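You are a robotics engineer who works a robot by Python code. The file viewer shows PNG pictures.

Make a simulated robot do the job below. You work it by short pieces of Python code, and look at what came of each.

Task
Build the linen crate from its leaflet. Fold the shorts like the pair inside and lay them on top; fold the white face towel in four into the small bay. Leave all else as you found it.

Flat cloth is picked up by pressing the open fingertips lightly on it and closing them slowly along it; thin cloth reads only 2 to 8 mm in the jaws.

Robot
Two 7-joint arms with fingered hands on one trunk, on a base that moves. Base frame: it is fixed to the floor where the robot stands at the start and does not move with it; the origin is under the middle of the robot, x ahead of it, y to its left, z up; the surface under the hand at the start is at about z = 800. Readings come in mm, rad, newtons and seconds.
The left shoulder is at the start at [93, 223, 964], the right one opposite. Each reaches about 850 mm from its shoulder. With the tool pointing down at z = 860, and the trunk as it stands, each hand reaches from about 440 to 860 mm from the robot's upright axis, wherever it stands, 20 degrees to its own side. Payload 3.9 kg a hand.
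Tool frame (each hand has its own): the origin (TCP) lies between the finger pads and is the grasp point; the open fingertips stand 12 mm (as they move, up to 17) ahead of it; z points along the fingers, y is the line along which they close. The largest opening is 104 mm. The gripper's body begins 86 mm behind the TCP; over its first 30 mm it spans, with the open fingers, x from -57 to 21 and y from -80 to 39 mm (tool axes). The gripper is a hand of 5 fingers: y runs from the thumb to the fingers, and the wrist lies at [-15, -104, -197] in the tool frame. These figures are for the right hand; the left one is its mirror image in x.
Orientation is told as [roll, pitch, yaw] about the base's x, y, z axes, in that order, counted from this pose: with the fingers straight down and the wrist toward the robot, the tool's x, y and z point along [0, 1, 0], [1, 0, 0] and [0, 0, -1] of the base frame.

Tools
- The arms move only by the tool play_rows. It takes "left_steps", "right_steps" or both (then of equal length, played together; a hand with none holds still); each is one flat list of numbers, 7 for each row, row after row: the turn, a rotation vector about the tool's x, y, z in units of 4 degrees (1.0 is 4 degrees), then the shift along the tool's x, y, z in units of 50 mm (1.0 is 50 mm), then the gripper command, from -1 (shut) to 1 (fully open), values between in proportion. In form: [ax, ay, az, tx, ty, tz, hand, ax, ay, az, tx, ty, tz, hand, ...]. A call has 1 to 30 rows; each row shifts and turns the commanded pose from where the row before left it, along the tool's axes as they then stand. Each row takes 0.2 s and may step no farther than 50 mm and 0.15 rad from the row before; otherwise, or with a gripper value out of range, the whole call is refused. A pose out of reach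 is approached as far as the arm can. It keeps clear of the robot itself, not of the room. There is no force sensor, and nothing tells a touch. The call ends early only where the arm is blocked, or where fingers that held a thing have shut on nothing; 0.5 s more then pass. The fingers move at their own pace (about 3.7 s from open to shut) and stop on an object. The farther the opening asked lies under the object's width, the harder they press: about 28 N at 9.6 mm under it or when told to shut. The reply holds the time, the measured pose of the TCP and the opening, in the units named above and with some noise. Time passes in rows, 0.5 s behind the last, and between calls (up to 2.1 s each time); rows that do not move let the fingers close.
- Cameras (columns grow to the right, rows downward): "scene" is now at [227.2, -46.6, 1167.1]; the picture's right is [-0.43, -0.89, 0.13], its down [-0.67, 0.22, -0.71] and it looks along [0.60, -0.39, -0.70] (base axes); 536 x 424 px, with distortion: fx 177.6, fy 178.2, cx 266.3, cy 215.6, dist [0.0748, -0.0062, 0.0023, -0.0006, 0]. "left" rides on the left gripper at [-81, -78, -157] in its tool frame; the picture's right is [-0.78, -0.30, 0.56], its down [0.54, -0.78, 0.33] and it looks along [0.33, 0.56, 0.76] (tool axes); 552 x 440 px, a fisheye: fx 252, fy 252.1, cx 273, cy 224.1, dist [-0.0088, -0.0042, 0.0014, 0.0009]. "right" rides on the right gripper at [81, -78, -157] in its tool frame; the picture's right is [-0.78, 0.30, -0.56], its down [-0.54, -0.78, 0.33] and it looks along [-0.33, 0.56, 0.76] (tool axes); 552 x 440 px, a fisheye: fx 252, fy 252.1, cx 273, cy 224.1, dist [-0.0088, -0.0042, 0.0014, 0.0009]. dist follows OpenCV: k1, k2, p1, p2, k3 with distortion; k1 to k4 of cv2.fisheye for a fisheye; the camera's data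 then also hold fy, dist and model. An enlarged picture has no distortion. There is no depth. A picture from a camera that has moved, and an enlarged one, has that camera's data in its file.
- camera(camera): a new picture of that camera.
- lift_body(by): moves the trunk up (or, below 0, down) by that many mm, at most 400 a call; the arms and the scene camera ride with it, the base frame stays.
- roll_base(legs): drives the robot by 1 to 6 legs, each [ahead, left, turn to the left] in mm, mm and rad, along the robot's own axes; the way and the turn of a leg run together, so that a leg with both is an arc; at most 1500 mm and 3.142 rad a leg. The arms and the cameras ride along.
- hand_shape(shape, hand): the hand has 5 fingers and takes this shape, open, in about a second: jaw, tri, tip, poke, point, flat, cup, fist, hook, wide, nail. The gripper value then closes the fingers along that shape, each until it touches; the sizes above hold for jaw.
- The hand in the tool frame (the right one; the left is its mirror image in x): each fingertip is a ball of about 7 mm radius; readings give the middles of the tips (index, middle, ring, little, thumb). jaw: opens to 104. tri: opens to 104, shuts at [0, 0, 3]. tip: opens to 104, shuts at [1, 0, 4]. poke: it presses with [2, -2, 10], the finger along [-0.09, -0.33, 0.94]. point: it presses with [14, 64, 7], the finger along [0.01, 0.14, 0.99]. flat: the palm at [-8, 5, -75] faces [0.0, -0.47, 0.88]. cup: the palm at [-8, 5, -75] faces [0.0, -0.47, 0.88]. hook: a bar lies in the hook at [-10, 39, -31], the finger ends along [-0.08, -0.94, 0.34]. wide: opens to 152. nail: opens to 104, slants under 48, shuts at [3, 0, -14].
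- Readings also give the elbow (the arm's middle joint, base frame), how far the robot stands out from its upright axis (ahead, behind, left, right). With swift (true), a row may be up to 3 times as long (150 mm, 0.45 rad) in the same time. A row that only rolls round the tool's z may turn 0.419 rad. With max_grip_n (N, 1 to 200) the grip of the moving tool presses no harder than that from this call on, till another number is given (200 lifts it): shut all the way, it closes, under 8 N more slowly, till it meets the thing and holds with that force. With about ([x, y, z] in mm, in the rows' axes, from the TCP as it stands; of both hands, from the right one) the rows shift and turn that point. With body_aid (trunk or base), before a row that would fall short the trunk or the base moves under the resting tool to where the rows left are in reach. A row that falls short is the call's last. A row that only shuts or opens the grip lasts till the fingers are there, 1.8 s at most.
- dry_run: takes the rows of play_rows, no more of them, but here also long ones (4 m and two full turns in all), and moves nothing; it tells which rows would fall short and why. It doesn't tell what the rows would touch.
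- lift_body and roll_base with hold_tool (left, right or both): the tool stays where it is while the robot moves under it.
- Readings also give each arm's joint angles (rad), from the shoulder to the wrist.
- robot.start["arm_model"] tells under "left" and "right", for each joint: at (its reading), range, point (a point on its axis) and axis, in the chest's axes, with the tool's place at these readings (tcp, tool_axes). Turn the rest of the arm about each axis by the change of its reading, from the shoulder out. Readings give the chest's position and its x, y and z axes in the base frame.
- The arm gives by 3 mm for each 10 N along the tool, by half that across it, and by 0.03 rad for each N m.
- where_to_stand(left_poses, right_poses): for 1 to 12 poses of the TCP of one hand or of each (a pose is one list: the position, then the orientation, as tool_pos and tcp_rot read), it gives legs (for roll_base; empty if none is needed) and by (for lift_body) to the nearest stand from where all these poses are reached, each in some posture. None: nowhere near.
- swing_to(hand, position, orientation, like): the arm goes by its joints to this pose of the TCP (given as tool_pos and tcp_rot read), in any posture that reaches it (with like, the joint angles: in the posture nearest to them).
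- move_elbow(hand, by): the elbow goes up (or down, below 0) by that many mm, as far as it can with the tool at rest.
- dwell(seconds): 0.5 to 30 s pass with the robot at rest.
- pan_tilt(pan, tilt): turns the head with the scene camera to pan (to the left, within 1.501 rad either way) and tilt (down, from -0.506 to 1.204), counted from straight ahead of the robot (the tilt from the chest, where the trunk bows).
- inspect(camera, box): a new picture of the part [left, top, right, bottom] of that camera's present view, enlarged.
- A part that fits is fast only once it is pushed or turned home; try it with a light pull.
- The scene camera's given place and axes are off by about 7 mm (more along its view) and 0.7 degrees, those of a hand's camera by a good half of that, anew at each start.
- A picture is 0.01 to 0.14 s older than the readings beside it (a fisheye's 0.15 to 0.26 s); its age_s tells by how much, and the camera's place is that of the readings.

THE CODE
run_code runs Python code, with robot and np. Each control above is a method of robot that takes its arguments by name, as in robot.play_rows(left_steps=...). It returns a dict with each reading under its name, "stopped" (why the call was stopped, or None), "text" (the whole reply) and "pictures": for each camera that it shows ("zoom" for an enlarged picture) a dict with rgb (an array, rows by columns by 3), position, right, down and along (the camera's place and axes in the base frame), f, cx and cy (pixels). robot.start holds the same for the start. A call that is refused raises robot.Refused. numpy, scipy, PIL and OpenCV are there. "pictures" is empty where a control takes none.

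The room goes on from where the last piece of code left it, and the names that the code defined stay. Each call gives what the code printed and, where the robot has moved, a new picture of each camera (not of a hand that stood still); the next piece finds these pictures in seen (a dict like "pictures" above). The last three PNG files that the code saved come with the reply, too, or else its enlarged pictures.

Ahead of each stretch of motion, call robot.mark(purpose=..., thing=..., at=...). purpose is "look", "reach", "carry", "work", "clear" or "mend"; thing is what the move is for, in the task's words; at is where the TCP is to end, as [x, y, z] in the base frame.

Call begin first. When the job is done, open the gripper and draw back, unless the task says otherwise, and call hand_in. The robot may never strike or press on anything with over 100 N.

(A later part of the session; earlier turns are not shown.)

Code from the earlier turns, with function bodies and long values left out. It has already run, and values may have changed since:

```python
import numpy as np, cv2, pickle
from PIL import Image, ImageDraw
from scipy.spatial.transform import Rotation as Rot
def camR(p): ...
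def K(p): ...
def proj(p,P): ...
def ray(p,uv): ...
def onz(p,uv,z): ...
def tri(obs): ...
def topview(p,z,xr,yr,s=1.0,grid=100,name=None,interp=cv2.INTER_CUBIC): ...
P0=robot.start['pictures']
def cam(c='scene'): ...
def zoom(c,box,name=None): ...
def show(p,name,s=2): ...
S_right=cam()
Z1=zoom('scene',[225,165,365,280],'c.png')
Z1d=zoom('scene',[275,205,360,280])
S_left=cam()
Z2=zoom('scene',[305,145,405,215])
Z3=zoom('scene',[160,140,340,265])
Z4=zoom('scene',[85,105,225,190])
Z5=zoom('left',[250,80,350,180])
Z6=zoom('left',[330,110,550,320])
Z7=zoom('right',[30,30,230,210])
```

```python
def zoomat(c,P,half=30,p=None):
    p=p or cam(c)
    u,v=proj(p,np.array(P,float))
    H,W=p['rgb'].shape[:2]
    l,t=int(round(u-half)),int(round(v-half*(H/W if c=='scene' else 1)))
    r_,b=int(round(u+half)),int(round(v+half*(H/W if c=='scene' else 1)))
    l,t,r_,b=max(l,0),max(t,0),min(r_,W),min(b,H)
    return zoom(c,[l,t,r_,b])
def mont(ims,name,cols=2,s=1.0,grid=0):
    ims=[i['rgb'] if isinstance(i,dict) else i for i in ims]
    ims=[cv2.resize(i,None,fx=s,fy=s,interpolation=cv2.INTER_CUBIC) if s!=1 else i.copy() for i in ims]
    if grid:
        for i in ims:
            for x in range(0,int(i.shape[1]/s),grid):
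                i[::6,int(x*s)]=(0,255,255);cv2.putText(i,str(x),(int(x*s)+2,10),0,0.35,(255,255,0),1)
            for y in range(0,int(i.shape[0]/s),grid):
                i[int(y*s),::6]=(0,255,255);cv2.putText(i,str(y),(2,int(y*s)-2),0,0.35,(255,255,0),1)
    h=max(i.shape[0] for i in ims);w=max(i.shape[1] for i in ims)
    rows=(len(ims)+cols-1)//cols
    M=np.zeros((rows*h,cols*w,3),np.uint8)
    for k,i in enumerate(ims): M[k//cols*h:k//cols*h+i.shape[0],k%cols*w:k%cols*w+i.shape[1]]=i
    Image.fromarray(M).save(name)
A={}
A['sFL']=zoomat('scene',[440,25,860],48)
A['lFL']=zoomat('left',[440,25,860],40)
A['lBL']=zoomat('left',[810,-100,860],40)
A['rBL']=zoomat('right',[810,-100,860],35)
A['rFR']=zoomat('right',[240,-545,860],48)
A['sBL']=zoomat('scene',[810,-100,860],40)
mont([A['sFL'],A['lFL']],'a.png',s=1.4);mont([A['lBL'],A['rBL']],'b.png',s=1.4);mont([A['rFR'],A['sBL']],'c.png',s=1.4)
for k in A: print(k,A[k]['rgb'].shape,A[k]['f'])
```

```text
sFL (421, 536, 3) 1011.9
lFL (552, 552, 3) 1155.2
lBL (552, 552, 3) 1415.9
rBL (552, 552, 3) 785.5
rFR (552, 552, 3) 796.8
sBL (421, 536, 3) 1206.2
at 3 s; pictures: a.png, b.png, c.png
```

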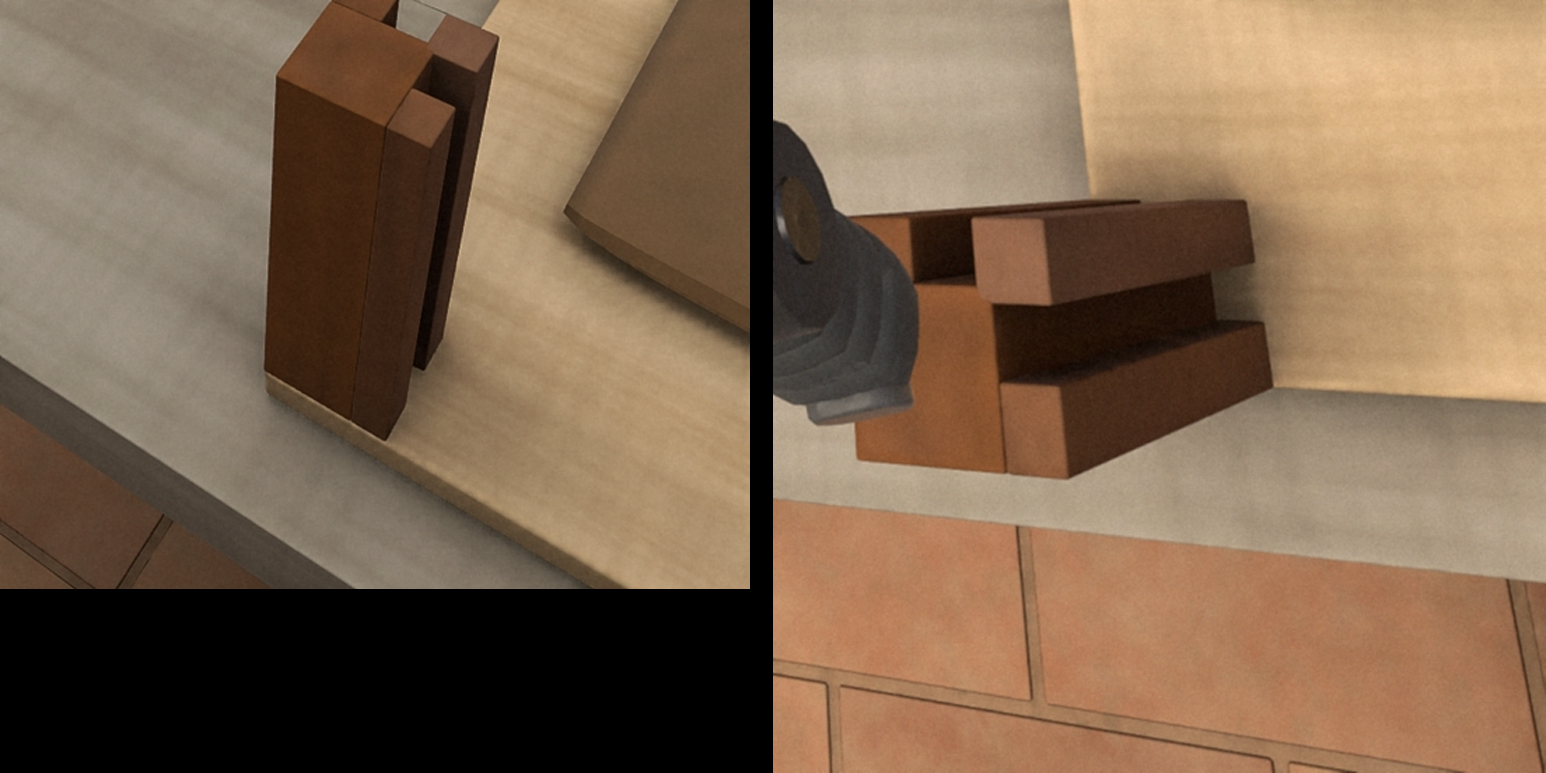

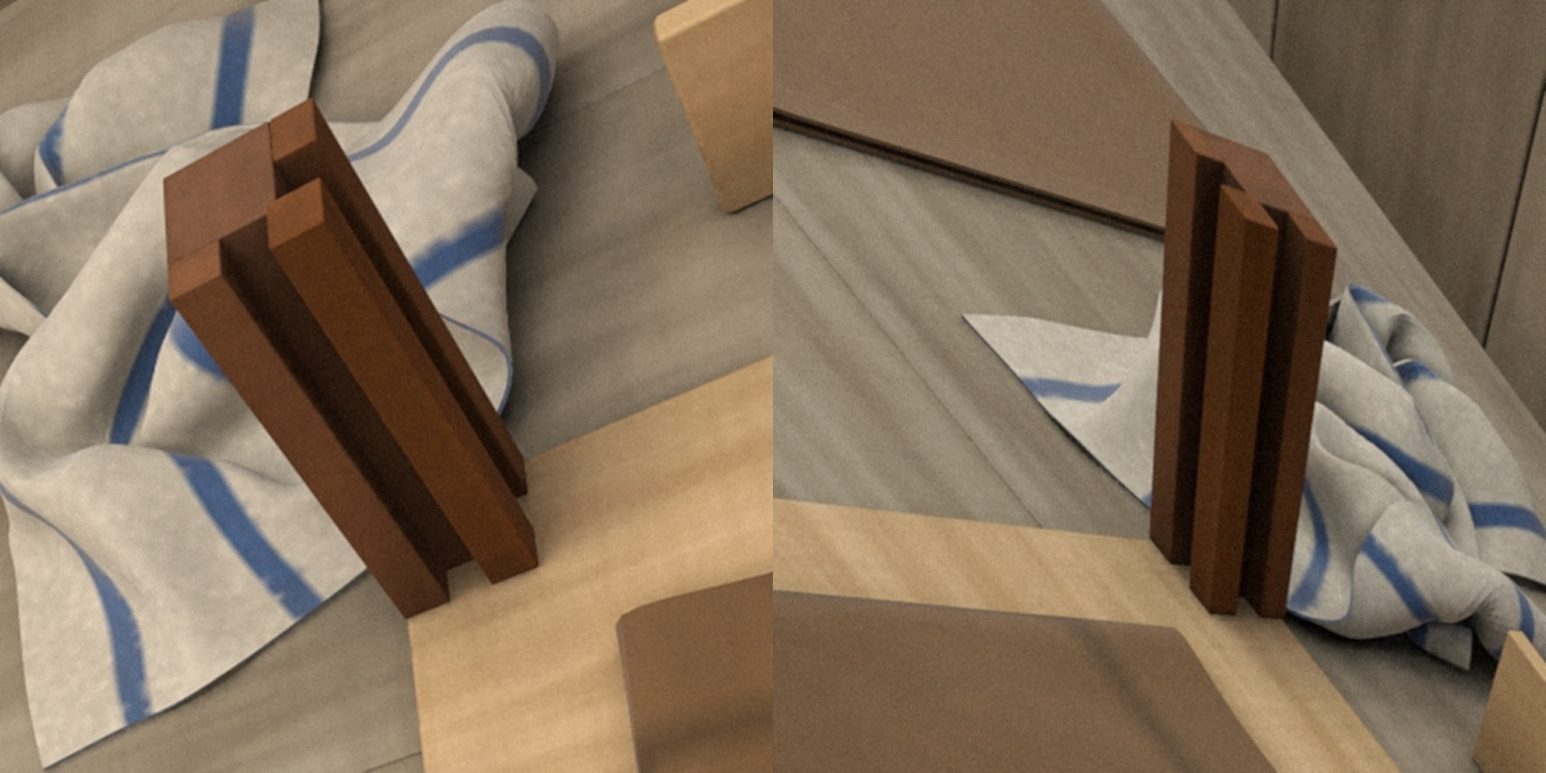

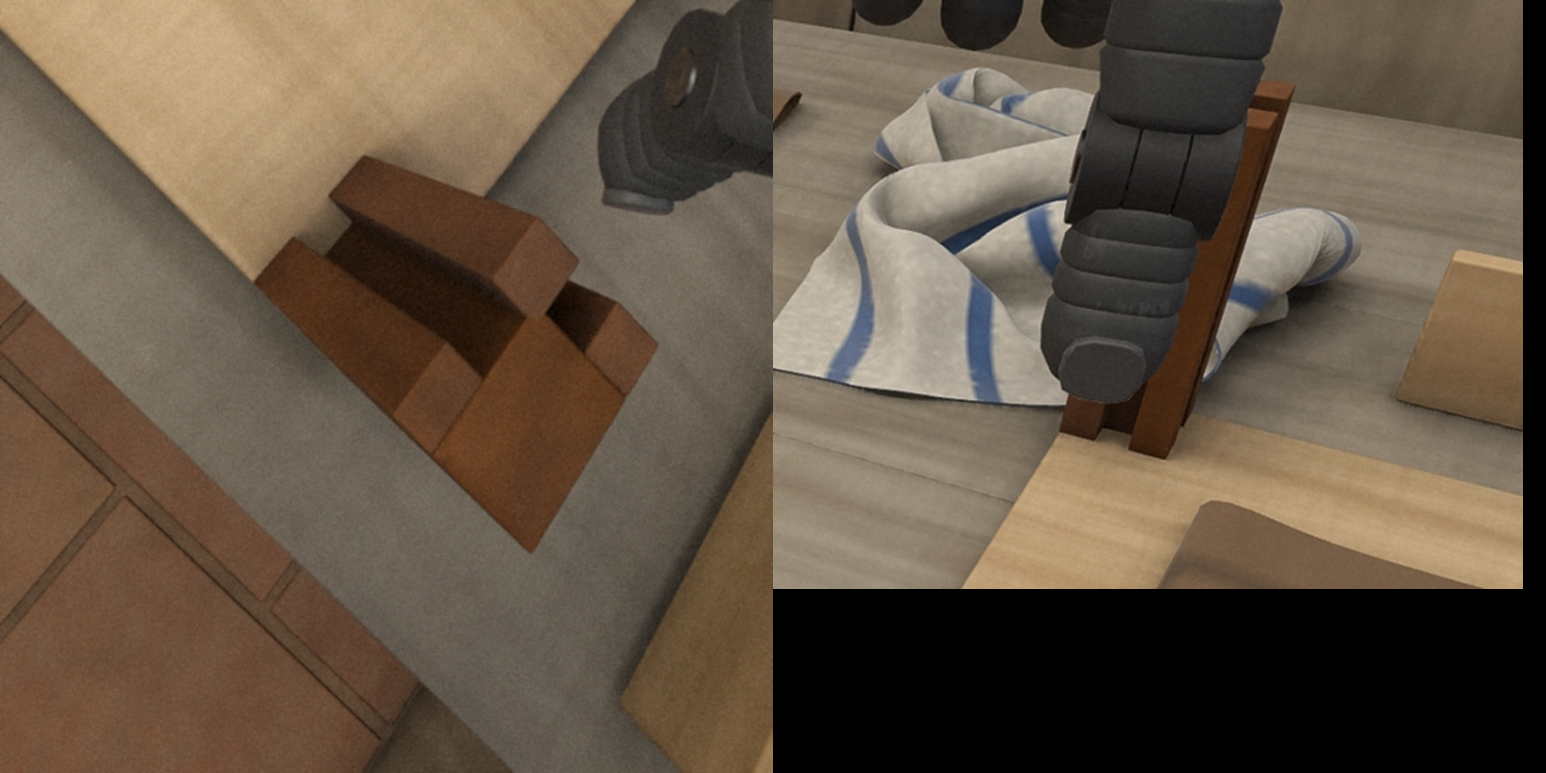

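```python
from scipy.optimize import least_squares
A['Z1']=Z1;A['Z1d']=Z1d
obs=[]
def add(key,camn,post,s,off,pts):
    for (a,b,t),(u,v) in pts: obs.append((key,camn,post,a,b,t,((u-off+0.5)/s-0.5,(v+0.5)/s-0.5)))
add('sFL','scene',(-1,1),1.4,0,[(('0','0','t'),(277,77)),(('0','c','t'),(387,126)),(('0','D','t'),(432,148)),(('w','D','t'),(455,108)),(('w','c','t'),(414,89)),(('g','D','t'),(478,71)),(('D','D','t'),(498,37)),(('D','g','t'),(445,14)),(('0','0','b'),(265,372)),(('0','D','b'),(387,440)),(('g','D','b'),(425,370)),(('0','0','z'),(266,390))])
add('lFL','left',(-1,1),1.4,773,[(('0','0','t'),(857,459)),(('0','c','t'),(1006,472)),(('0','D','t'),(1069,478)),(('w','D','t'),(1062,385)),(('w','c','t'),(1001,383)),(('g','D','t'),(1053,304)),(('D','D','t'),(1046,219)),(('D','g','t'),(972,216)),(('D','w','t'),(909,217)),(('0','D','b'),(1274,387)),(('w','D','b'),(1264,322)),(('g','D','b'),(1255,262)),(('D','D','b'),(1246,200))])
add('lBL','left',(1,1),1.4,0,[(('0','0','t'),(164,181)),(('0','D','t'),(311,99)),(('w','D','t'),(316,139)),(('g','D','t'),(321,178)),(('D','D','t'),(325,220)),(('D','g','t'),(270,251)),(('D','w','t'),(221,276)),(('D','0','t'),(170,300)),(('D','0','b'),(405,618)),(('D','w','b'),(449,600)),(('D','g','b'),(493,583)),(('D','D','b'),(538,565)),(('w','D','b'),(527,493))])
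add('rBL','right',(1,1),1.4,773,[(('D','0','t'),(1172,120)),(('0','D','t'),(1336,248)),(('g','D','t'),(1277,226)),(('w','D','t'),(1307,238)),(('D','0','b'),(1149,538)),(('D','w','b'),(1170,563)),(('D','g','b'),(1191,588)),(('D','D','b'),(1210,613)),(('g','D','b'),(1236,614)),(('w','D','b'),(1260,616)),(('0','D','b'),(1285,617))])
add('rFR','right',(-1,-1),1.4,0,[(('0','0','t'),(532,553)),(('0','D','t'),(393,415)),(('0','c','t'),(433,455)),(('w','D','t'),(446,343)),(('g','D','t'),(493,282)),(('D','D','t'),(538,218)),(('D','g','t'),(580,260)),(('D','w','t'),(617,303)),(('D','0','t'),(658,346)),(('c','0','t'),(626,396)),(('0','D','b'),(255,282)),(('w','D','b'),(295,237)),(('g','D','b'),(329,195)),(('D','D','b'),(365,155))])
add('Z1d','scene',(-1,-1),2,0,[(('0','0','t'),(515,397)),(('0','D','t'),(431,428)),(('w','D','t'),(394,399)),(('g','D','t'),(360,369)),(('D','D','t'),(327,342)),(('D','g','t'),(356,332)),(('D','0','t'),(412,316)),(('0','D','b'),(268,781)),(('w','D','b'),(236,750)),(('g','D','b'),(208,721)),(('D','D','b'),(178,692)),(('0','0','b'),(344,744))])
add('Z1','scene',(1,-1),2,0,[(('0','D','b'),(46,312)),(('D','D','b'),(76,340)),(('D','g','b'),(93,338)),(('D','w','b'),(111,336)),(('D','0','b'),(127,334)),(('0','D','t'),(83,120)),(('D','0','t'),(166,142))])
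add('sBL','scene',(1,1),1.4,773,[(('D','0','b'),(1059,431)),(('D','w','b'),(1095,440)),(('D','g','b'),(1129,449)),(('D','D','b'),(1166,459)),(('0','D','t'),(1295,86)),(('g','D','t'),(1278,114))])
def corr(p,c):
    q=dict(p);R=camR(p);R2=R@Rot.from_rotvec(c[3:]).as_matrix()
    q['position']=p['position']+R@c[:3];q['right'],q['down'],q['along']=R2.T
    return q
def Rz(a): return np.array([[np.cos(a),-np.sin(a),0],[np.sin(a),np.cos(a),0],[0,0,1.]])
names=['x','y','psi','Lx','Ly','zb','h','w','g','D','c','tb']
x0=np.array([525,-325,-0.335,400,620,808,115,12,24,36,25,8.]+[0]*18)
def postpt(m,post,a,b,t):
    d={'0':0,'w':m[7],'g':m[8],'D':m[9],'c':m[10]}
    z={'t':m[5]+m[6],'b':m[5],'z':m[5]-m[11]}[t]
    return np.array([m[0],m[1],0])+Rz(m[2])@np.array([post[0]*(m[3]/2-d[a]),post[1]*(m[4]/2-d[b]),z])
ci={'scene':12,'left':18,'right':24}
sig={'scene':[4,4,6,.008,.008,.008],'left':[2.5,2.5,3,.005,.005,.005],'right':[2.5,2.5,3,.005,.005,.005]}
def res(x):
    r=[]
    for key,cn,post,a,b,t,uv in obs:
        q=corr(A[key],x[ci[cn]:ci[cn]+6]);r+=list((proj(q,postpt(x,post,a,b,t))-uv)/1.0)
    for cn in ci: r+=list(x[ci[cn]:ci[cn]+6]/sig[cn])
    return np.array(r)
s=least_squares(res,x0,loss='soft_l1',x_scale='jac')
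cov=np.linalg.inv(s.jac.T@s.jac);sd=np.sqrt(np.diag(cov))
for n,v,e in zip(names,s.x,sd): print(n,round(v,4),round(e,4))
for cn in ci: print(cn,s.x[ci[cn]:ci[cn]+3],np.degrees(s.x[ci[cn]+3:ci[cn]+6]))
r=res(s.x)[:-18].reshape(-1,2);print(np.sqrt((r**2).mean()),np.abs(r).max())
M0=s.x.copy()
CAL={cn:s.x[ci[cn]:ci[cn]+6].copy() for cn in ci}
```

```text
x 522.7227 2.3545
y -322.8558 2.1611
psi -0.3535 0.0023
Lx 417.1972 2.74
Ly 628.1033 3.6289
zb 812.1742 3.6232
h 123.318 0.7905
w 12.0861 0.1309
g 23.5081 0.1905
D 35.6781 0.2495
c 25.8615 0.2427
tb 11.2271 0.8881
scene [  3.76   1.4  -11.48] [-0.21  0.04  0.03]
left [-0.07 -0.4   2.18] [ 0.22  0.52 -0.31]
right [-0.14 -2.55  0.94] [ 0.15 -0.02  0.13]
0.7125942884706905 2.8513392398331803
at 3 s; pictures: none, as the robot has not moved
```

```python
PSI=-0.3535
RT=Rz(PSI)
def T2B(P): return np.asarray(P,float)@RT.T
def B2T(P): return np.asarray(P,float)@RT
def toT(p,cn=None):
    q=corr(p,CAL[cn]) if cn else dict(p)
    for k in ['position','right','down','along']: q[k]=B2T(q[k])
    return q
print(B2T([M0[0],M0[1],0]))
A['rS1']=zoom('right',[235,340,335,440])
A['rS2']=zoom('right',[305,335,405,435])
A['rP1']=zoom('right',[185,25,255,95])
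A['lP1']=zoom('left',[325,75,385,135])
mont([A['rS1'],A['rS2']],'a.png',s=1.4)
mont([A['rP1'],A['lP1']],'b.png',s=1.4)
import warnings; warnings.filterwarnings('ignore')
topview(toT(S_left,'scene'),803,(250,1250),(-200,1200),0.9,name='c.png');
```

```text
[ 602.17 -121.93    0.  ]
at 3 s; pictures: a.png, b.png, c.png
```

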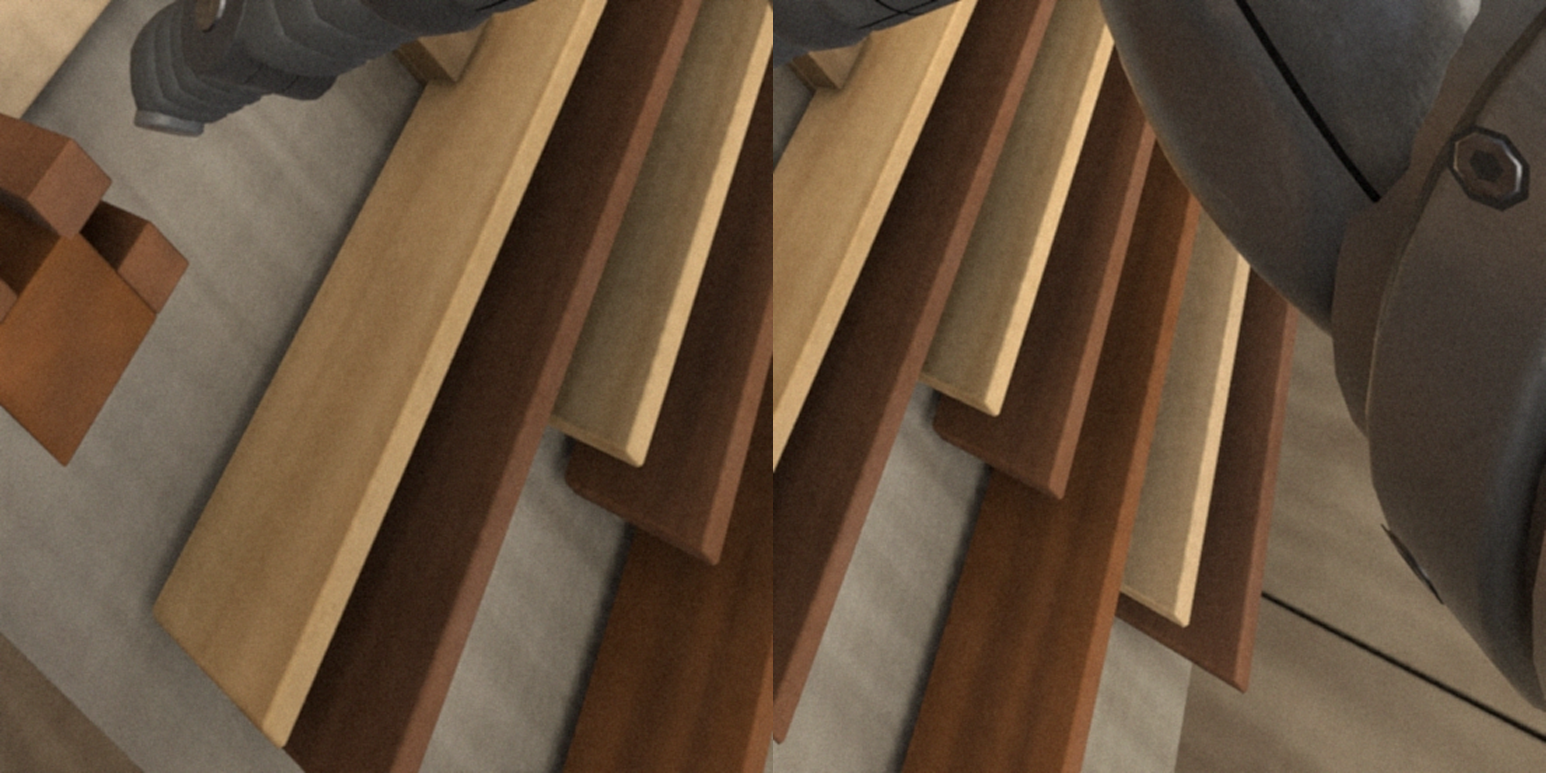

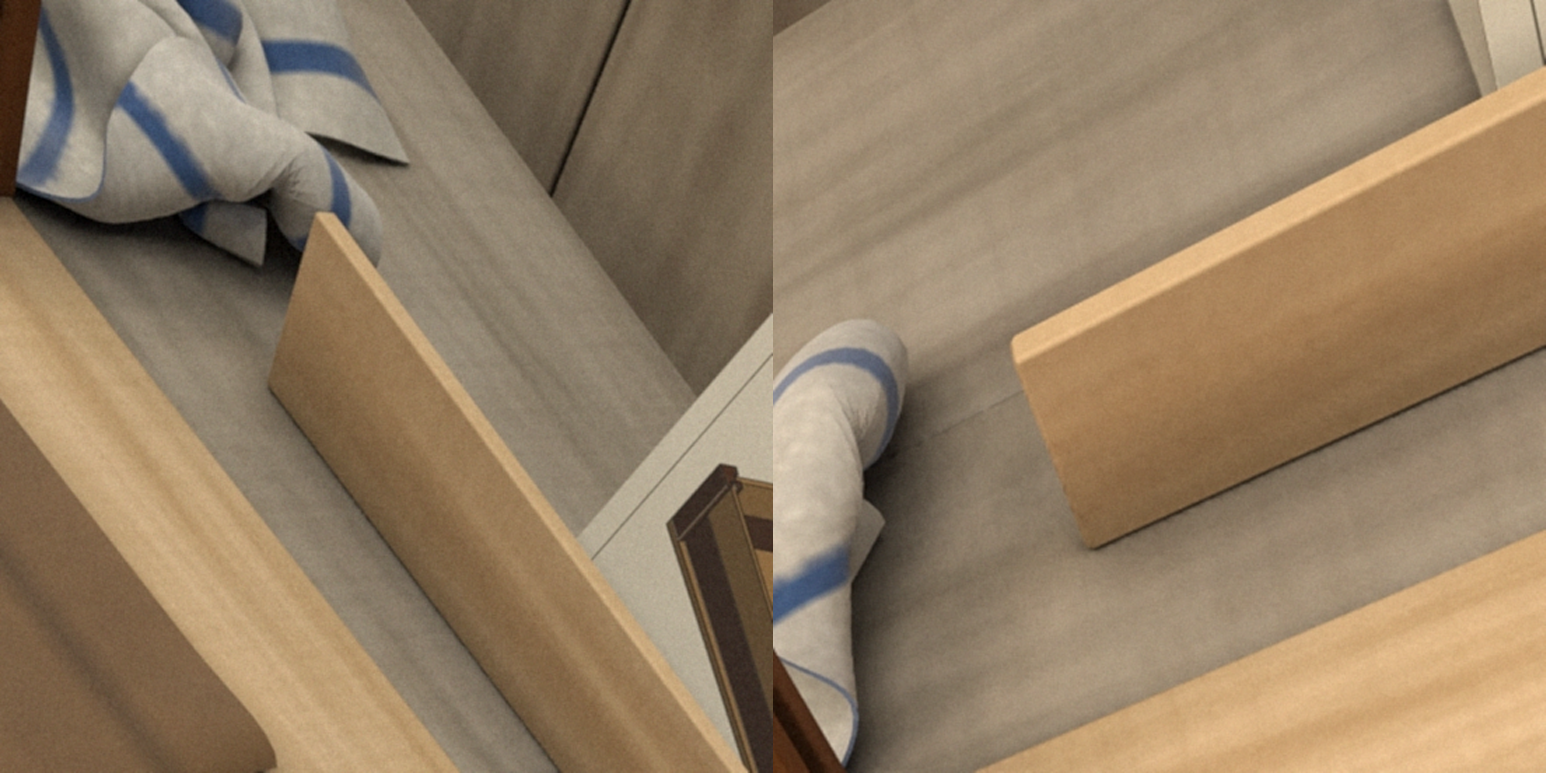

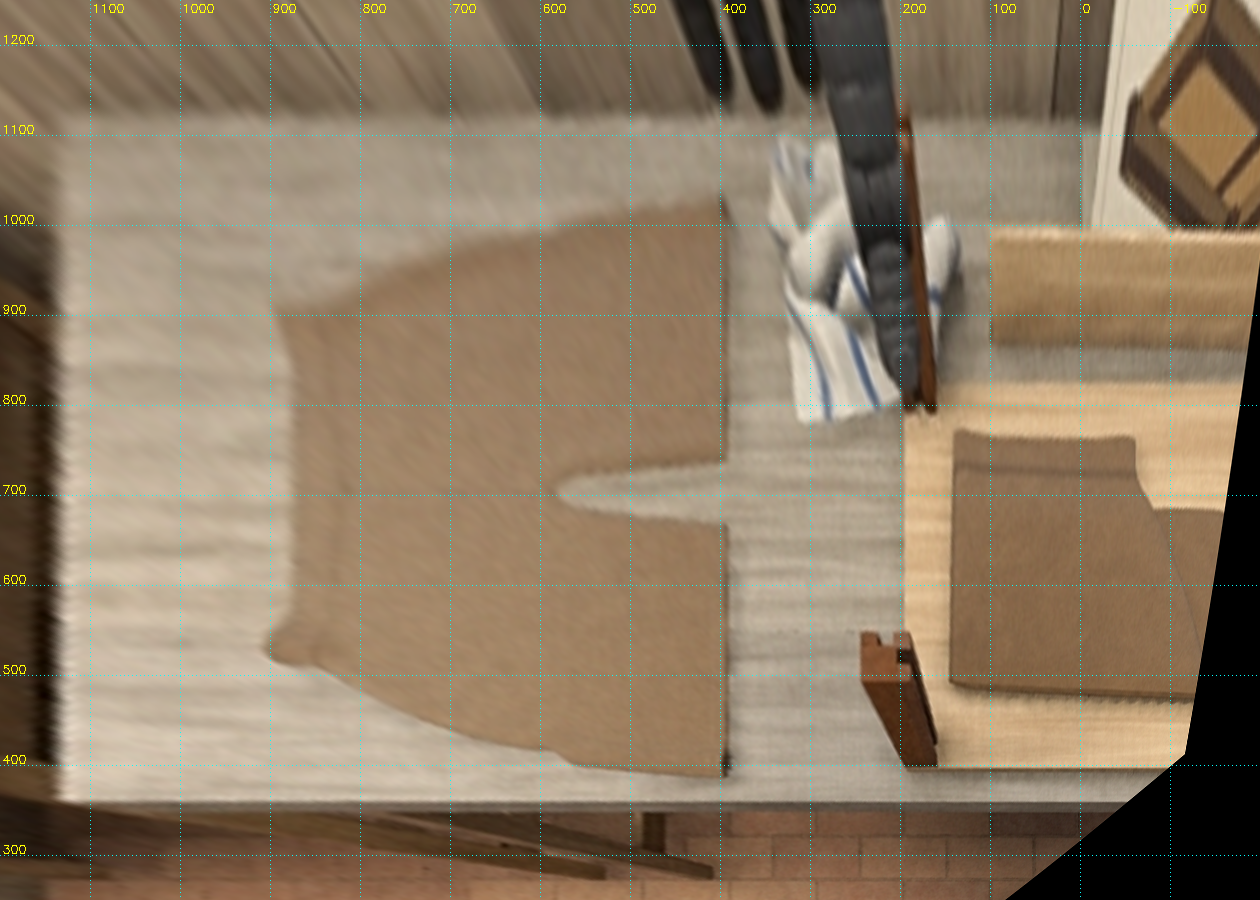

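```python
def px(u,v,s=1.4,off=0): return ((u-off+0.5)/s-0.5,(v+0.5)/s-0.5)
z1d=toT(Z1d,'scene');z1=toT(Z1,'scene');r1=toT(A['rS1'],'right');r2=toT(A['rS2'],'right')
near={1:(683,497),2:(748,464),3:(561,259),4:(628,244),5:(917,387),6:(730,207),7:(777,191)}
for k,o in {1:(r1,px(277,741)),3:(r1,px(636,461)),4:(r1,px(712,559)),2:(r2,px(777,738,off=773)),6:(r2,px(1183,623,off=773)),7:(r2,px(1242,688,off=773))}.items():
    print(k,tri([(z1d,px(*near[k],s=2)),o]))
print('slat1 bottom',tri([(z1d,px(601,640,s=2)),(r1,px(155,612))]))
rp=toT(A['rP1'],'right');lp=toT(A['lP1'],'left')
print('pale top',tri([(rp,px(317,213)),(lp,px(1017,365,off=773))]),'bot',tri([(rp,px(268,388)),(lp,px(1091,548,off=773))]))
for zt in (862,):
  for k in near: print(k,onz(z1d,px(*near[k],s=2),zt))
  for k,uv in {1:(156,126),2:(200,126),6:(443,177),7:(478,177),4:(367,183)}.items(): print('far',k,onz(z1,px(*uv,s=2),zt))
topview(toT(S_right,'scene'),803,(100,1250),(-1200,200),0.8,name='c.png');
topview(toT(P0['scene'],'scene'),803,(100,1250),(-1000,400),0.8,name='b.png');
```

```text
1 (array([ 386.32, -559.75,  866.8 ]), [0.2435154587170521, 0.24351545871709096])
3 (array([ 491.07, -638.91,  867.21]), [0.1906365544407469, 0.19063655444075076])
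4 (array([ 488.47, -680.09,  867.02]), [0.30436307635563514, 0.3043630763555365])
2 (array([ 386.25, -598.13,  867.98]), [0.3354017232965356, 0.3354017232966957])
6 (array([ 491.04, -759.09,  866.94]), [0.2873315400352144, 0.2873315400350009])
7 (array([ 491.01, -796.72,  867.77]), [0.5059734293303164, 0.5059734293305695])
slat1 bottom (array([ 386.03, -555.5 ,  808.59]), [0.11557537184393109, 0.11557537184388994])
pale top (array([871.39,  98.26, 858.19]), [0.22198944363879886, 0.22198944363886164]) bot (array([872.95,  98.38, 798.1 ]), [0.5768116683237369, 0.5768116683236031])
1 [ 389.06 -567.36  862.  ]
2 [ 389.66 -608.27  862.  ]
3 [ 495.65 -648.55  862.  ]
4 [ 492.89 -689.8   862.  ]
5 [ 388.39 -726.77  862.  ]
6 [ 495.36 -769.73  862.  ]
7 [ 496.07 -809.45  862.  ]
far 1 [ 968.64 -566.75  862.  ]
far 2 [ 967.55 -605.87  862.  ]
far 6 [ 862.88 -771.24  862.  ]
far 7 [ 859.71 -808.74  862.  ]
far 4 [ 859.5  -686.65  862.  ]
at 3 s; pictures: c.png, b.png
```

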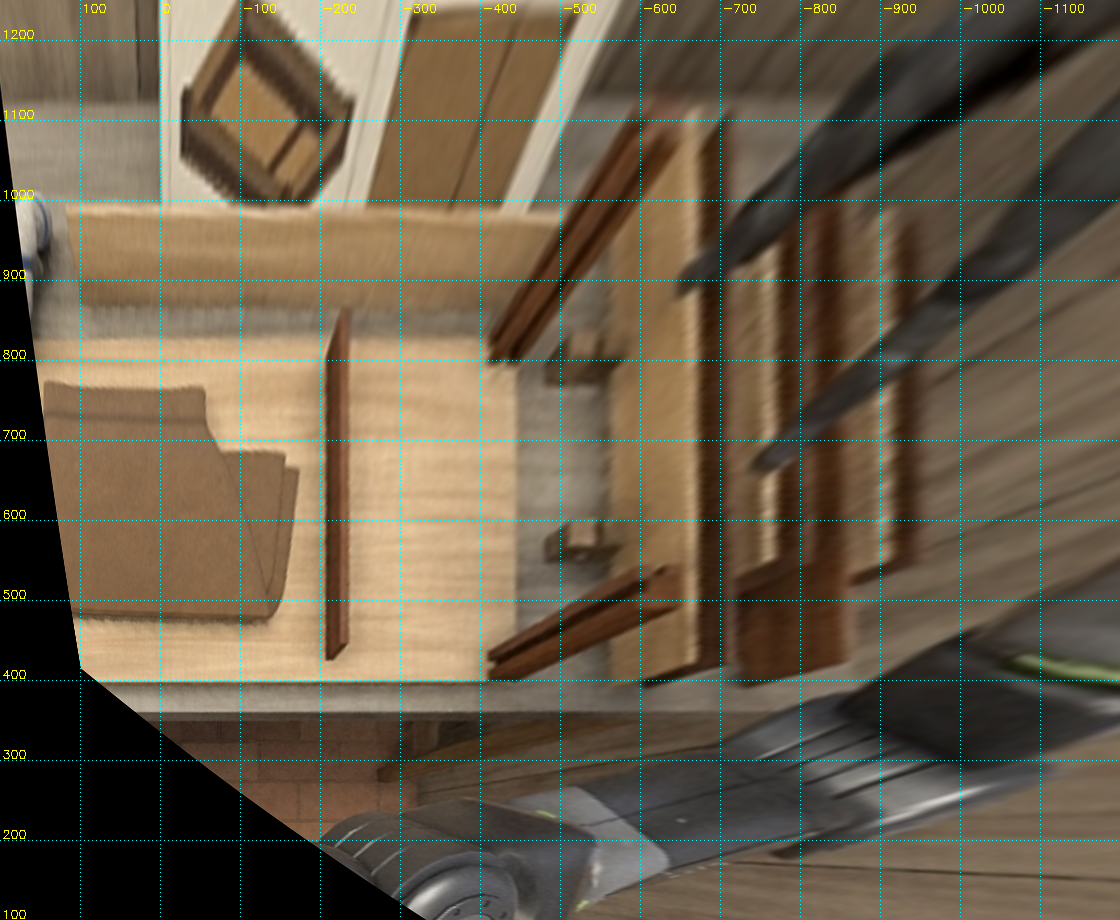

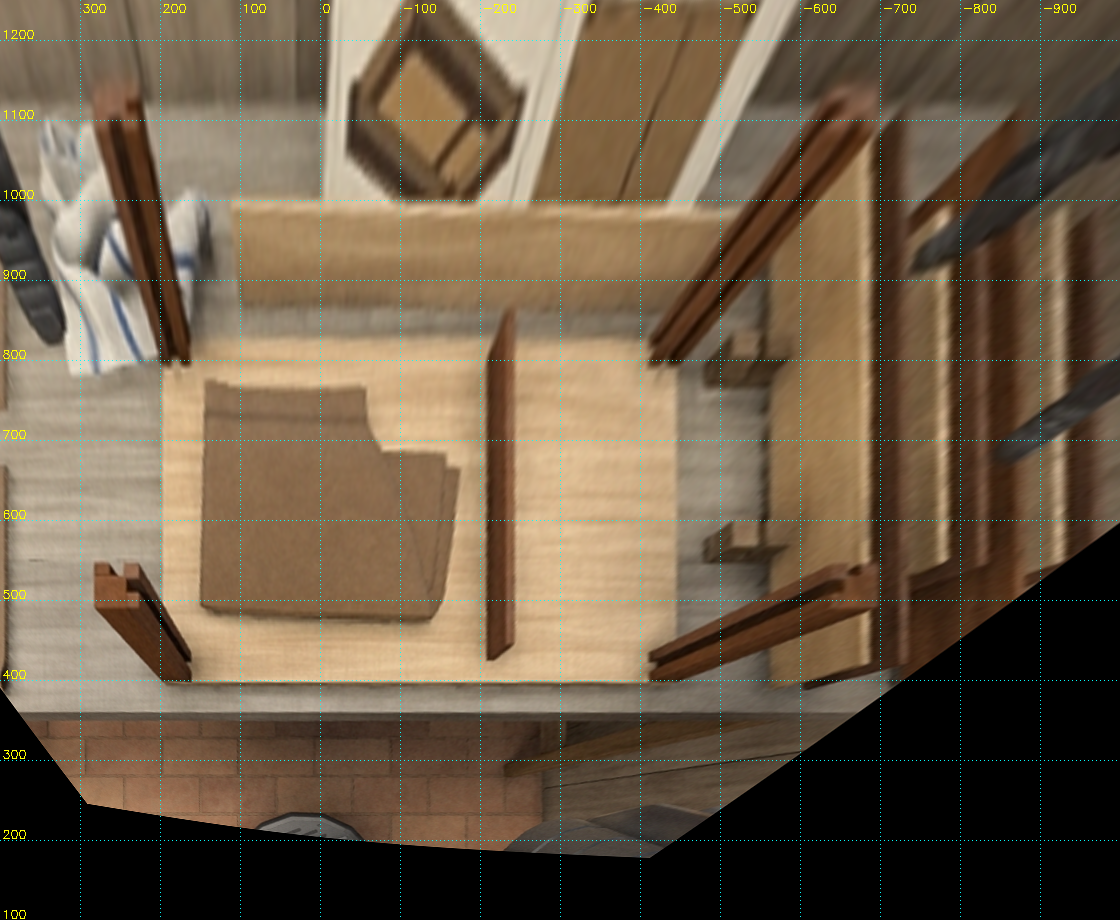

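```python
AM=robot.start['arm_model']
R0=np.array([[0,1,0],[1,0,0],[0,0,-1.]]).T
def rpy2R(rpy): return Rot.from_euler('xyz',rpy).as_matrix()@R0
def R2rpy(R): return Rot.from_matrix(R@R0.T).as_euler('xyz')
def fk(h,q,full=False):
    m=AM[h];R=np.eye(3);t=np.zeros(3);pts=[];axs=[]
    for i in range(7):
        a=np.array(m['axis'][i]);a=a/np.linalg.norm(a);p=np.array(m['point'][i])
        pts.append(R@p+t);axs.append(R@a)
        Ri=Rot.from_rotvec(a*(q[i]-m['at'][i])).as_matrix()
        t=t+R@(p-Ri@p);R=R@Ri
    P=R@np.array(m['tcp'])+t;Rt=R@np.array(m['tool_axes']).T
    return (P,Rt,np.array(pts),np.array(axs)) if full else (P,Rt)
def ik(h,P,R,q0,it=100,mid=0.05):
    rg=np.array(AM[h]['range']);q=np.array(q0,float);qm=rg.mean(1);hw=(rg[:,1]-rg[:,0])/2
    for k in range(it):
        p,r,pts,axs=fk(h,q,True)
        e=np.r_[(P-p)/300,Rot.from_matrix(R@r.T).as_rotvec()]
        J=np.r_[np.cross(axs,p-pts).T/300,axs.T]
        Jp=J.T@np.linalg.inv(J@J.T+1e-3*np.eye(6))
        dq=Jp@e
        if k<it-15: dq+=(np.eye(7)-Jp@J)@(-mid*((q-qm)/hw)**5*3)
        n=np.abs(dq).max()
        if n>0.3:dq*=0.3/n
        q=np.clip(q+dq,rg[:,0]+0.02,rg[:,1]-0.02)
    p,r=fk(h,q)
    return q,np.linalg.norm(P-p),np.linalg.norm(Rot.from_matrix(R@r.T).as_rotvec())
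def poseB(PT,yaw=0,pitch=0,roll=0):
    R=RT@rpy2R([roll,pitch,yaw]); return [float(v) for v in T2B(PT)]+[float(v) for v in R2rpy(R)]
d90=np.pi/2
sets={
 'longs':[poseB([672,-599,855],-d90),poseB([672,-718,855],-d90),poseB([672,-718,1020],-d90),poseB([793,-122,1020]),poseB([793,-122,860]),poseB([411,-122,1020]),poseB([411,-122,860])],
 'right':[poseB([672,-797,855],-d90),poseB([672,-797,1020],-d90),poseB([602,-418,1020],-d90),poseB([602,-418,860],-d90)],
 'left':[poseB([672,-679,855],-d90),poseB([672,-679,1020],-d90),poseB([602,174,1020],-d90),poseB([602,174,860],-d90)],
}
for k,v in sets.items():
    for h in ('right','left'):
        try: print(k,h,robot.where_to_stand(**{h+'_poses':v})['text'])
        except Exception as e: print(k,h,e)
```

```text
longs right legs: [[75.0, -225.0, 0.0]]
by: 100.0
longs left legs: [[0.0, -600.0, 0.0], [0.0, 0.0, -0.524]]
by: 0.0
right right legs: [[75.0, -300.0, 0.0]]
by: 0.0
right left legs: [[0.0, -525.0, 0.0], [0.0, 0.0, -1.047]]
by: 100.0
left right legs: [[300.0, -75.0, 0.0]]
by: 200.0
left left legs: [[150.0, -375.0, 0.0], [0.0, 0.0, -1.047]]
by: 200.0
at 3 s; pictures: scene
```

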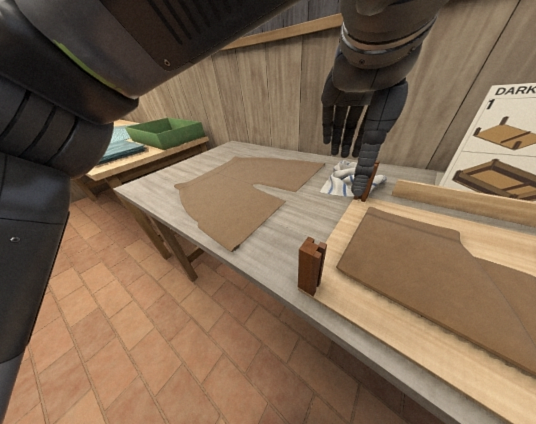

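```python
robot.mark(purpose='reach',thing='dark slats of the linen crate',at=[337,-502,1010])
r=robot.lift_body(by=220,hold_tool='both')
print(r['text'])
r=robot.pan_tilt(pan=-0.6,tilt=0.75)
ST=r
S2=cam()
print({k:v for k,v in S2.items() if k!='rgb'})
```

```text
time: 7.1
left_tool_pos: [502.3, -23.3, 1056.9]
left_tcp_rot: [0.003, 0.004, 0.0]
left_width: 103.7
left_shape: jaw
left_fingertips: [[-6.3, 57.6, 3.3], [11.3, 59.5, 3.5], [28.0, 60.0, 0.1], [42.9, 57.1, -19.4], [0.1, -58.5, 2.0]]
left_joint angles: [1.915, 0.243, -1.812, 1.688, 1.215, -1.307, 1.531]
left_elbow: [323.0, 283.0, 1306.0]
right_tool_pos: [336.3, -501.8, 1009.2]
right_tcp_rot: [0.002, 0.002, 0.0]
right_width: 103.7
right_shape: jaw
right_fingertips: [[5.8, 58.1, 3.2], [-10.9, 59.0, 4.4], [-28.4, 59.3, -0.2], [-43.0, 57.2, -19.6], [-0.5, -59.5, 1.9]]
right_joint angles: [-1.148, 1.227, 1.285, 2.046, 1.398, -1.079, 0.162]
right_elbow: [-67.0, -538.0, 1166.0]
trunk travel left (down, up): [-322.0, 69.0]
robot x, y, heading: [3.5, 3.1, -0.0]
stands out: [580.0, 350.0, 340.0, 600.0]
chest position: [-24.3, -2.6, 1207.6]
chest axes: [[0.9998, 0.0001, -0.0191], [0.0, 1.0, 0.0021], [0.0191, -0.0021, 0.9998]]
head pan, tilt: [0.3, 0.398]
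{'position': array([  73.2,  -53.4, 1417.1]), 'right': array([-0.56, -0.83,  0.01]), 'down': array([-0.58,  0.39, -0.72]), 'along': array([ 0.59, -0.41, -0.69]), 'f': 177.6, 'cx': 266.3, 'cy': 215.6, 'fy': 178.2, 'dist': array([ 0.07, -0.01,  0.  , -0.  ,  0.  ]), 'model': 'radial', 'age_s': 0.12}
at 9 s; pictures: scene
```

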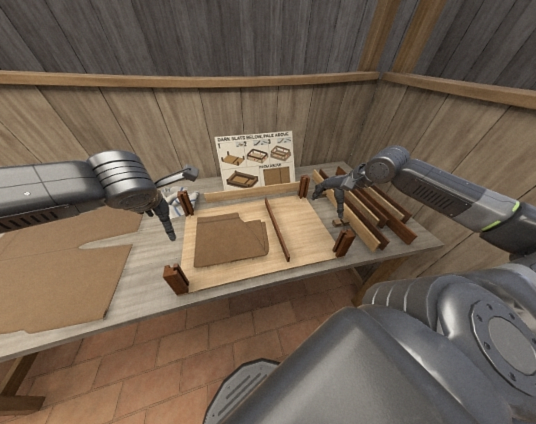

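```python
lib='''
import numpy as np, cv2
from scipy.ndimage import map_coordinates
EDG=[(ax,s1,s2) for ax in range(3) for s1 in (-1,1) for s2 in (-1,1)]
def crate_boxes(c,d):
    # c: x,y,z(base top),yaw ; d: Lx,Ly,h,w,g,D,c,tb,divY,divT,divH,divL
    Lx,Ly,h,w,g,D,cc,tb,dy,dt,dh,dl=d
    R=Rz(c[3]);o=np.array(c[:3]);B=[]
    def bx(lo,hi,tag,r=0.15):
        lo=np.array(lo,float);hi=np.array(hi,float);B.append((o+R@((lo+hi)/2),R,np.abs(hi-lo)/2,r,tag))
    bx([-Lx/2,-Ly/2,-tb],[Lx/2,Ly/2,0],'base',0.3)
    for sx in(-1,1):
        for sy in(-1,1):
            for a0,a1,b0,b1 in [(0,cc,0,cc),(cc,D,0,w),(0,w,cc,D),(g,D,g,D)]:
                bx([sx*(Lx/2-a0),sy*(Ly/2-b0),0],[sx*(Lx/2-a1),sy*(Ly/2-b1),h],'post')
    bx([-dl/2,dy-dt/2,0],[dl/2,dy+dt/2,dh],'div')
    return B
def slat_box(p,L,T,H,r,tag='slat'):
    # p: centre xyz, yaw, pitch, roll ; local x along the length, y across, z up
    R=Rot.from_euler('ZYX',p[3:6]).as_matrix()
    return (np.array(p[:3]),R,np.array([L/2,T/2,H/2]),r,tag)
def stack(B):
    return np.array([b[0] for b in B]),np.array([b[1] for b in B]),np.array([b[2] for b in B]),np.array([b[3] for b in B])
def edge_pts(SB,S,C):
    # S: arrays bi, ax, s1, s2, t
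    cen,R,hf,rr=SB;bi,ax,s1,s2,t=S;n=len(bi);ar=np.arange(n)
    a1=(ax+1)%3;a2=(ax+2)%3
    Rb=R[bi];e=Rb[ar,:,ax];n1=Rb[ar,:,a1]*s1[:,None];n2=Rb[ar,:,a2]*s2[:,None];r=rr[bi]
    p0=cen[bi]+e*(t*hf[bi,ax])[:,None]+n1*(hf[bi,a1]-r)[:,None]+n2*(hf[bi,a2]-r)[:,None]
    v=C-p0;v1=(v*n1).sum(1);v2=(v*n2).sum(1);nv=np.hypot(v1,v2)+1e-9
    both=(v1>0)&(v2>0)
    m1=np.where(both,.7071,np.abs(v2)/nv);m2=np.where(both,.7071,np.abs(v1)/nv)
    return p0+(n1*m1[:,None]+n2*m2[:,None])*r[:,None],e,n1,n2,v1/nv,v2/nv
def occluded(SB,P,C,skip=None,eps=0.6):
    cen,R,hf,rr=SB;occ=np.zeros(len(P),bool)
    d=C-P;L=np.linalg.norm(d,axis=1);d=d/L[:,None]
    for k in range(len(cen)):
        o=(P-cen[k])@R[k];dl=d@R[k];dl=np.where(np.abs(dl)<1e-9,1e-9,dl)
        h=hf[k]+0.05
        t1=(-h-o)/dl;t2=(h-o)/dl
        tn=np.minimum(t1,t2).max(1);tf=np.maximum(t1,t2).min(1)
        hit=(tf>np.maximum(tn,0)+eps)&(tn<L)
        if skip is not None: hit&=skip!=k
        occ|=hit
    return occ
def inside(SB,P,skip):
    cen,R,hf,rr=SB;ins=np.zeros(len(P),bool)
    for k in range(len(cen)):
        ins|=(np.abs((P-cen[k])@R[k])<hf[k]).all(1)&(skip!=k)
    return ins
def cap_occ(caps,P,C):
    occ=np.zeros(len(P),bool)
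    d=C-P;L=np.linalg.norm(d,axis=1);d=d/L[:,None]
    for c,r in caps:
        w=c-P;t=np.clip((w*d).sum(1),0,L-25)
        occ|=np.linalg.norm(w-d*t[:,None],axis=1)<r
    return occ
def samples(B,q,step=7,caps=(),tags=None):
    SB=stack(B);C=q['position'];H,W=q['rgb'].shape[:2];out=[]
    for bi,b in enumerate(B):
        if b[4]=='occ' or (tags and b[4] not in tags): continue
        dist=max(np.linalg.norm(b[0]-C),150)
        for ax,s1,s2 in EDG:
            L=2*b[2][ax];n=int(np.clip(L*q['f']/dist/(step*(1 if L<70 else 2)),2,160))
            m=max(0.0,1-(2*(b[3]+1.2))/L)
            for t in ((np.arange(n)+.5)/n*2-1)*m: out.append((bi,ax,s1,s2,t))
    o=np.array(out);S=[o[:,0].astype(int),o[:,1].astype(int),o[:,2],o[:,3],o[:,4]]
    P,e,n1,n2,v1,v2=edge_pts(SB,S,C);uv=proj(q,P)
    ok=(uv[:,0]>6)&(uv[:,0]<W-7)&(uv[:,1]>6)&(uv[:,1]<H-7)&((v1>0)|(v2>0))
    if q.get('model')=='fisheye': ok&=np.hypot(uv[:,0]-q['cx'],uv[:,1]-q['cy'])<268
    S=[s[ok] for s in S];P,n1,n2=P[ok],n1[ok],n2[ok]
    if len(P)==0: return S
    ok=~occluded(SB,P,C,S[0])
    i1=inside(SB,P+n1*0.6-n2*0.5,S[0]);i2=inside(SB,P+n2*0.6-n1*0.5,S[0]);i3=inside(SB,P+n1*0.6+n2*0.6,S[0])
    ok&=~((i1|i2)&~i3)&~(i1&i2)
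    if len(caps): ok&=~cap_occ(caps,P,C)
    return [s[ok] for s in S]
def prep(p):
    if 'lg' not in p:
        im=cv2.GaussianBlur(p['rgb'].astype(np.float32),(0,0),0.9);p['lg']=im
    return p['lg']
def search(B,q,S,im,rng_mm,minpx=2.5,thr=1.6):
    SB=stack(B);C=q['position']
    P,e,n1,n2,v1,v2=edge_pts(SB,S,C);uv=proj(q,P);du=proj(q,P+e)-uv
    tl=du/np.linalg.norm(du,axis=1,keepdims=True);nr=np.stack([-tl[:,1],tl[:,0]],1)
    d=P-C;m=np.cross(e,d);m/=np.linalg.norm(m,axis=1,keepdims=True)
    sc=np.abs(((proj(q,P+m)-uv)*nr).sum(1))
    rp=np.maximum(rng_mm*sc,minpx);N=int(min(np.ceil(rp.max()),40))+2
    off=np.arange(-N,N+.01,0.5);prof=0
    for a in(-2,-1,0,1,2):
        X=uv[:,None,:]+nr[:,None,:]*off[None,:,None]+tl[:,None,:]*a
        prof=prof+np.stack([map_coordinates(im[...,c],[X[...,1],X[...,0]],order=1,mode='nearest') for c in range(3)],-1)/5
    g=np.linalg.norm(prof[:,2:]-prof[:,:-2],axis=2)/1.732;o=off[1:-1]
    lm=np.zeros_like(g,bool);lm[:,1:-1]=(g[:,1:-1]>=g[:,:-2])&(g[:,1:-1]>g[:,2:])
    s=np.sqrt(g)*lm*(g>thr)*np.exp(-(o[None]/rp[:,None])**2*1.0)*(np.abs(o[None])<=rp[:,None])
    k=np.clip(s.argmax(1),1,g.shape[1]-2);ar=np.arange(len(k));ok=s.max(1)>0
    a,b,c=g[ar,k-1],g[ar,k],g[ar,k+1];dd=np.clip((a-c)/(2*(a-2*b+c)-1e-9),-.5,.5)*.5
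    meas=uv+nr*(o[k]+dd)[:,None]
    wt=np.clip(b/5,0.3,1)
    return ok,meas,nr,sc,wt
def fit(views,x0,sig0,build,camfn,sched=(5,3,2,1.2,0.8),verbose=True,tags=None):
    # x0,sig0: dicts of arrays; sig 0 = fixed
    keys=list(x0);sl={};i=0
    for k in keys: n=len(np.atleast_1d(x0[k]));sl[k]=slice(i,i+n);i+=n
    xp=np.concatenate([np.atleast_1d(x0[k]).astype(float) for k in keys])
    sg=np.concatenate([np.broadcast_to(np.atleast_1d(sig0.get(k,0)).astype(float),np.atleast_1d(x0[k]).shape) for k in keys])
    fr=np.where(sg>0)[0];x=xp.copy();un=lambda x:{k:x[sl[k]] for k in keys}
    for rng in sched:
        X=un(x);D=[]
        for v in views:
            B=build(X,v);q=camfn(X,v);S=samples(B,q,caps=v.get('caps',()),tags=tags)
            if len(S[0])==0: continue
            ok,meas,nr,sc,wt=search(B,q,S,prep(v['p']),rng)
            if ok.sum()==0: continue
            D.append((v,[s[ok] for s in S],meas[ok],nr[ok],sc[ok],wt[ok],np.array([B[b][4] for b in S[0][ok]])))
        def rs(x):
            X=un(x);o=[];cache={}
            for v,S,meas,nr,sc,wt,tg in D:
                ep=v['ep']
                if ep not in cache: cache[ep]=stack(build(X,v))
                q=camfn(X,v)
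                o.append(((proj(q,edge_pts(cache[ep],S,q['position'])[0])-meas)*nr).sum(1))
            return np.concatenate(o)
        sc=np.concatenate([d[4] for d in D]);wt=np.concatenate([d[5] for d in D])
        r0=rs(x);J=np.zeros((len(r0),len(fr)))
        for j,i in enumerate(fr):
            h=min(sg[i]*1e-3,1e-2);y=x.copy();y[i]+=h;J[:,j]=(rs(y)-r0)/h
        dx=np.zeros(len(fr));s0=np.hypot(0.35,0.15*sc)
        for it in range(12):
            r=r0+J@dx;c=np.maximum(s0*1.5,rng*sc*0.35)
            w=wt/(1+(r/c)**2)**2/(s0*3)**2
            Hh=J.T@(J*w[:,None])+np.diag(1/sg[fr]**2)
            dx=np.linalg.solve(Hh,-J.T@(w*r0)-(x[fr]-xp[fr])/sg[fr]**2)
        x[fr]+=dx
    r=r0+J@dx;sd=np.zeros_like(x);sd[fr]=np.sqrt(np.diag(np.linalg.inv(Hh)))
    if verbose:
        i=0;o=[]
        for d in D:
            n=len(d[4]);rr=np.abs(r[i:i+n]);i+=n;ms=d[6]=='held'
            o.append('%s:%d/%.2f'%(d[0]['name'],n,np.median(rr))+('(h%d/%.2f)'%(ms.sum(),np.median(rr[ms])) if ms.any() else ''))
        print(' '.join(o))
    return un(x),un(sd)
def overlay(v,X,build,camfn,s=1.4):
    B=build(X,v);q=camfn(X,v);S=samples(B,q,step=4,caps=v.get('caps',()))
    im=cv2.resize(q['rgb'],None,fx=s,fy=s,interpolation=cv2.INTER_CUBIC)
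    im=(255*(im/255.)**0.75).astype(np.uint8)
    if len(S[0]):
        uv=(proj(q,edge_pts(stack(B),S,q['position'])[0])+.5)*s-.5
        for (a,b),bi in zip(uv,S[0]):
            im[int(round(b)),int(round(a))]=(255,0,255) if B[bi][4]=='held' else (0,255,255)
    return im
'''
open('lib.py','w').write(lib);exec(lib)
np.set_printoptions(precision=4, suppress=True, linewidth=170)
for i in range(3):
    p=cam('right');print(p['position'],p['along'])
for i in range(2):
    p=cam('scene');print(p['position'],p['along'])
print(A['rBL']['position'],A['rBL']['along'],A['rFR']['position'],A['rFR']['along'])
np.set_printoptions(precision=2, suppress=True, linewidth=170)
```

```text
[ 259.8 -420.6 1168.1] [ 0.5546 -0.332  -0.763 ]
[ 259.8 -420.6 1168.1] [ 0.5546 -0.332  -0.763 ]
[ 259.8 -420.6 1168.1] [ 0.5546 -0.332  -0.763 ]
[  73.2  -53.4 1417.1] [ 0.5912 -0.4122 -0.6932]
[  73.2  -53.4 1417.1] [ 0.5912 -0.4122 -0.6932]
[ 260.4 -421.  1167.9] [ 0.5543 -0.3318 -0.7634] [ 260.4 -421.  1167.9] [ 0.5543 -0.3318 -0.7634]
at 9 s; pictures: none, as the robot has not moved
```

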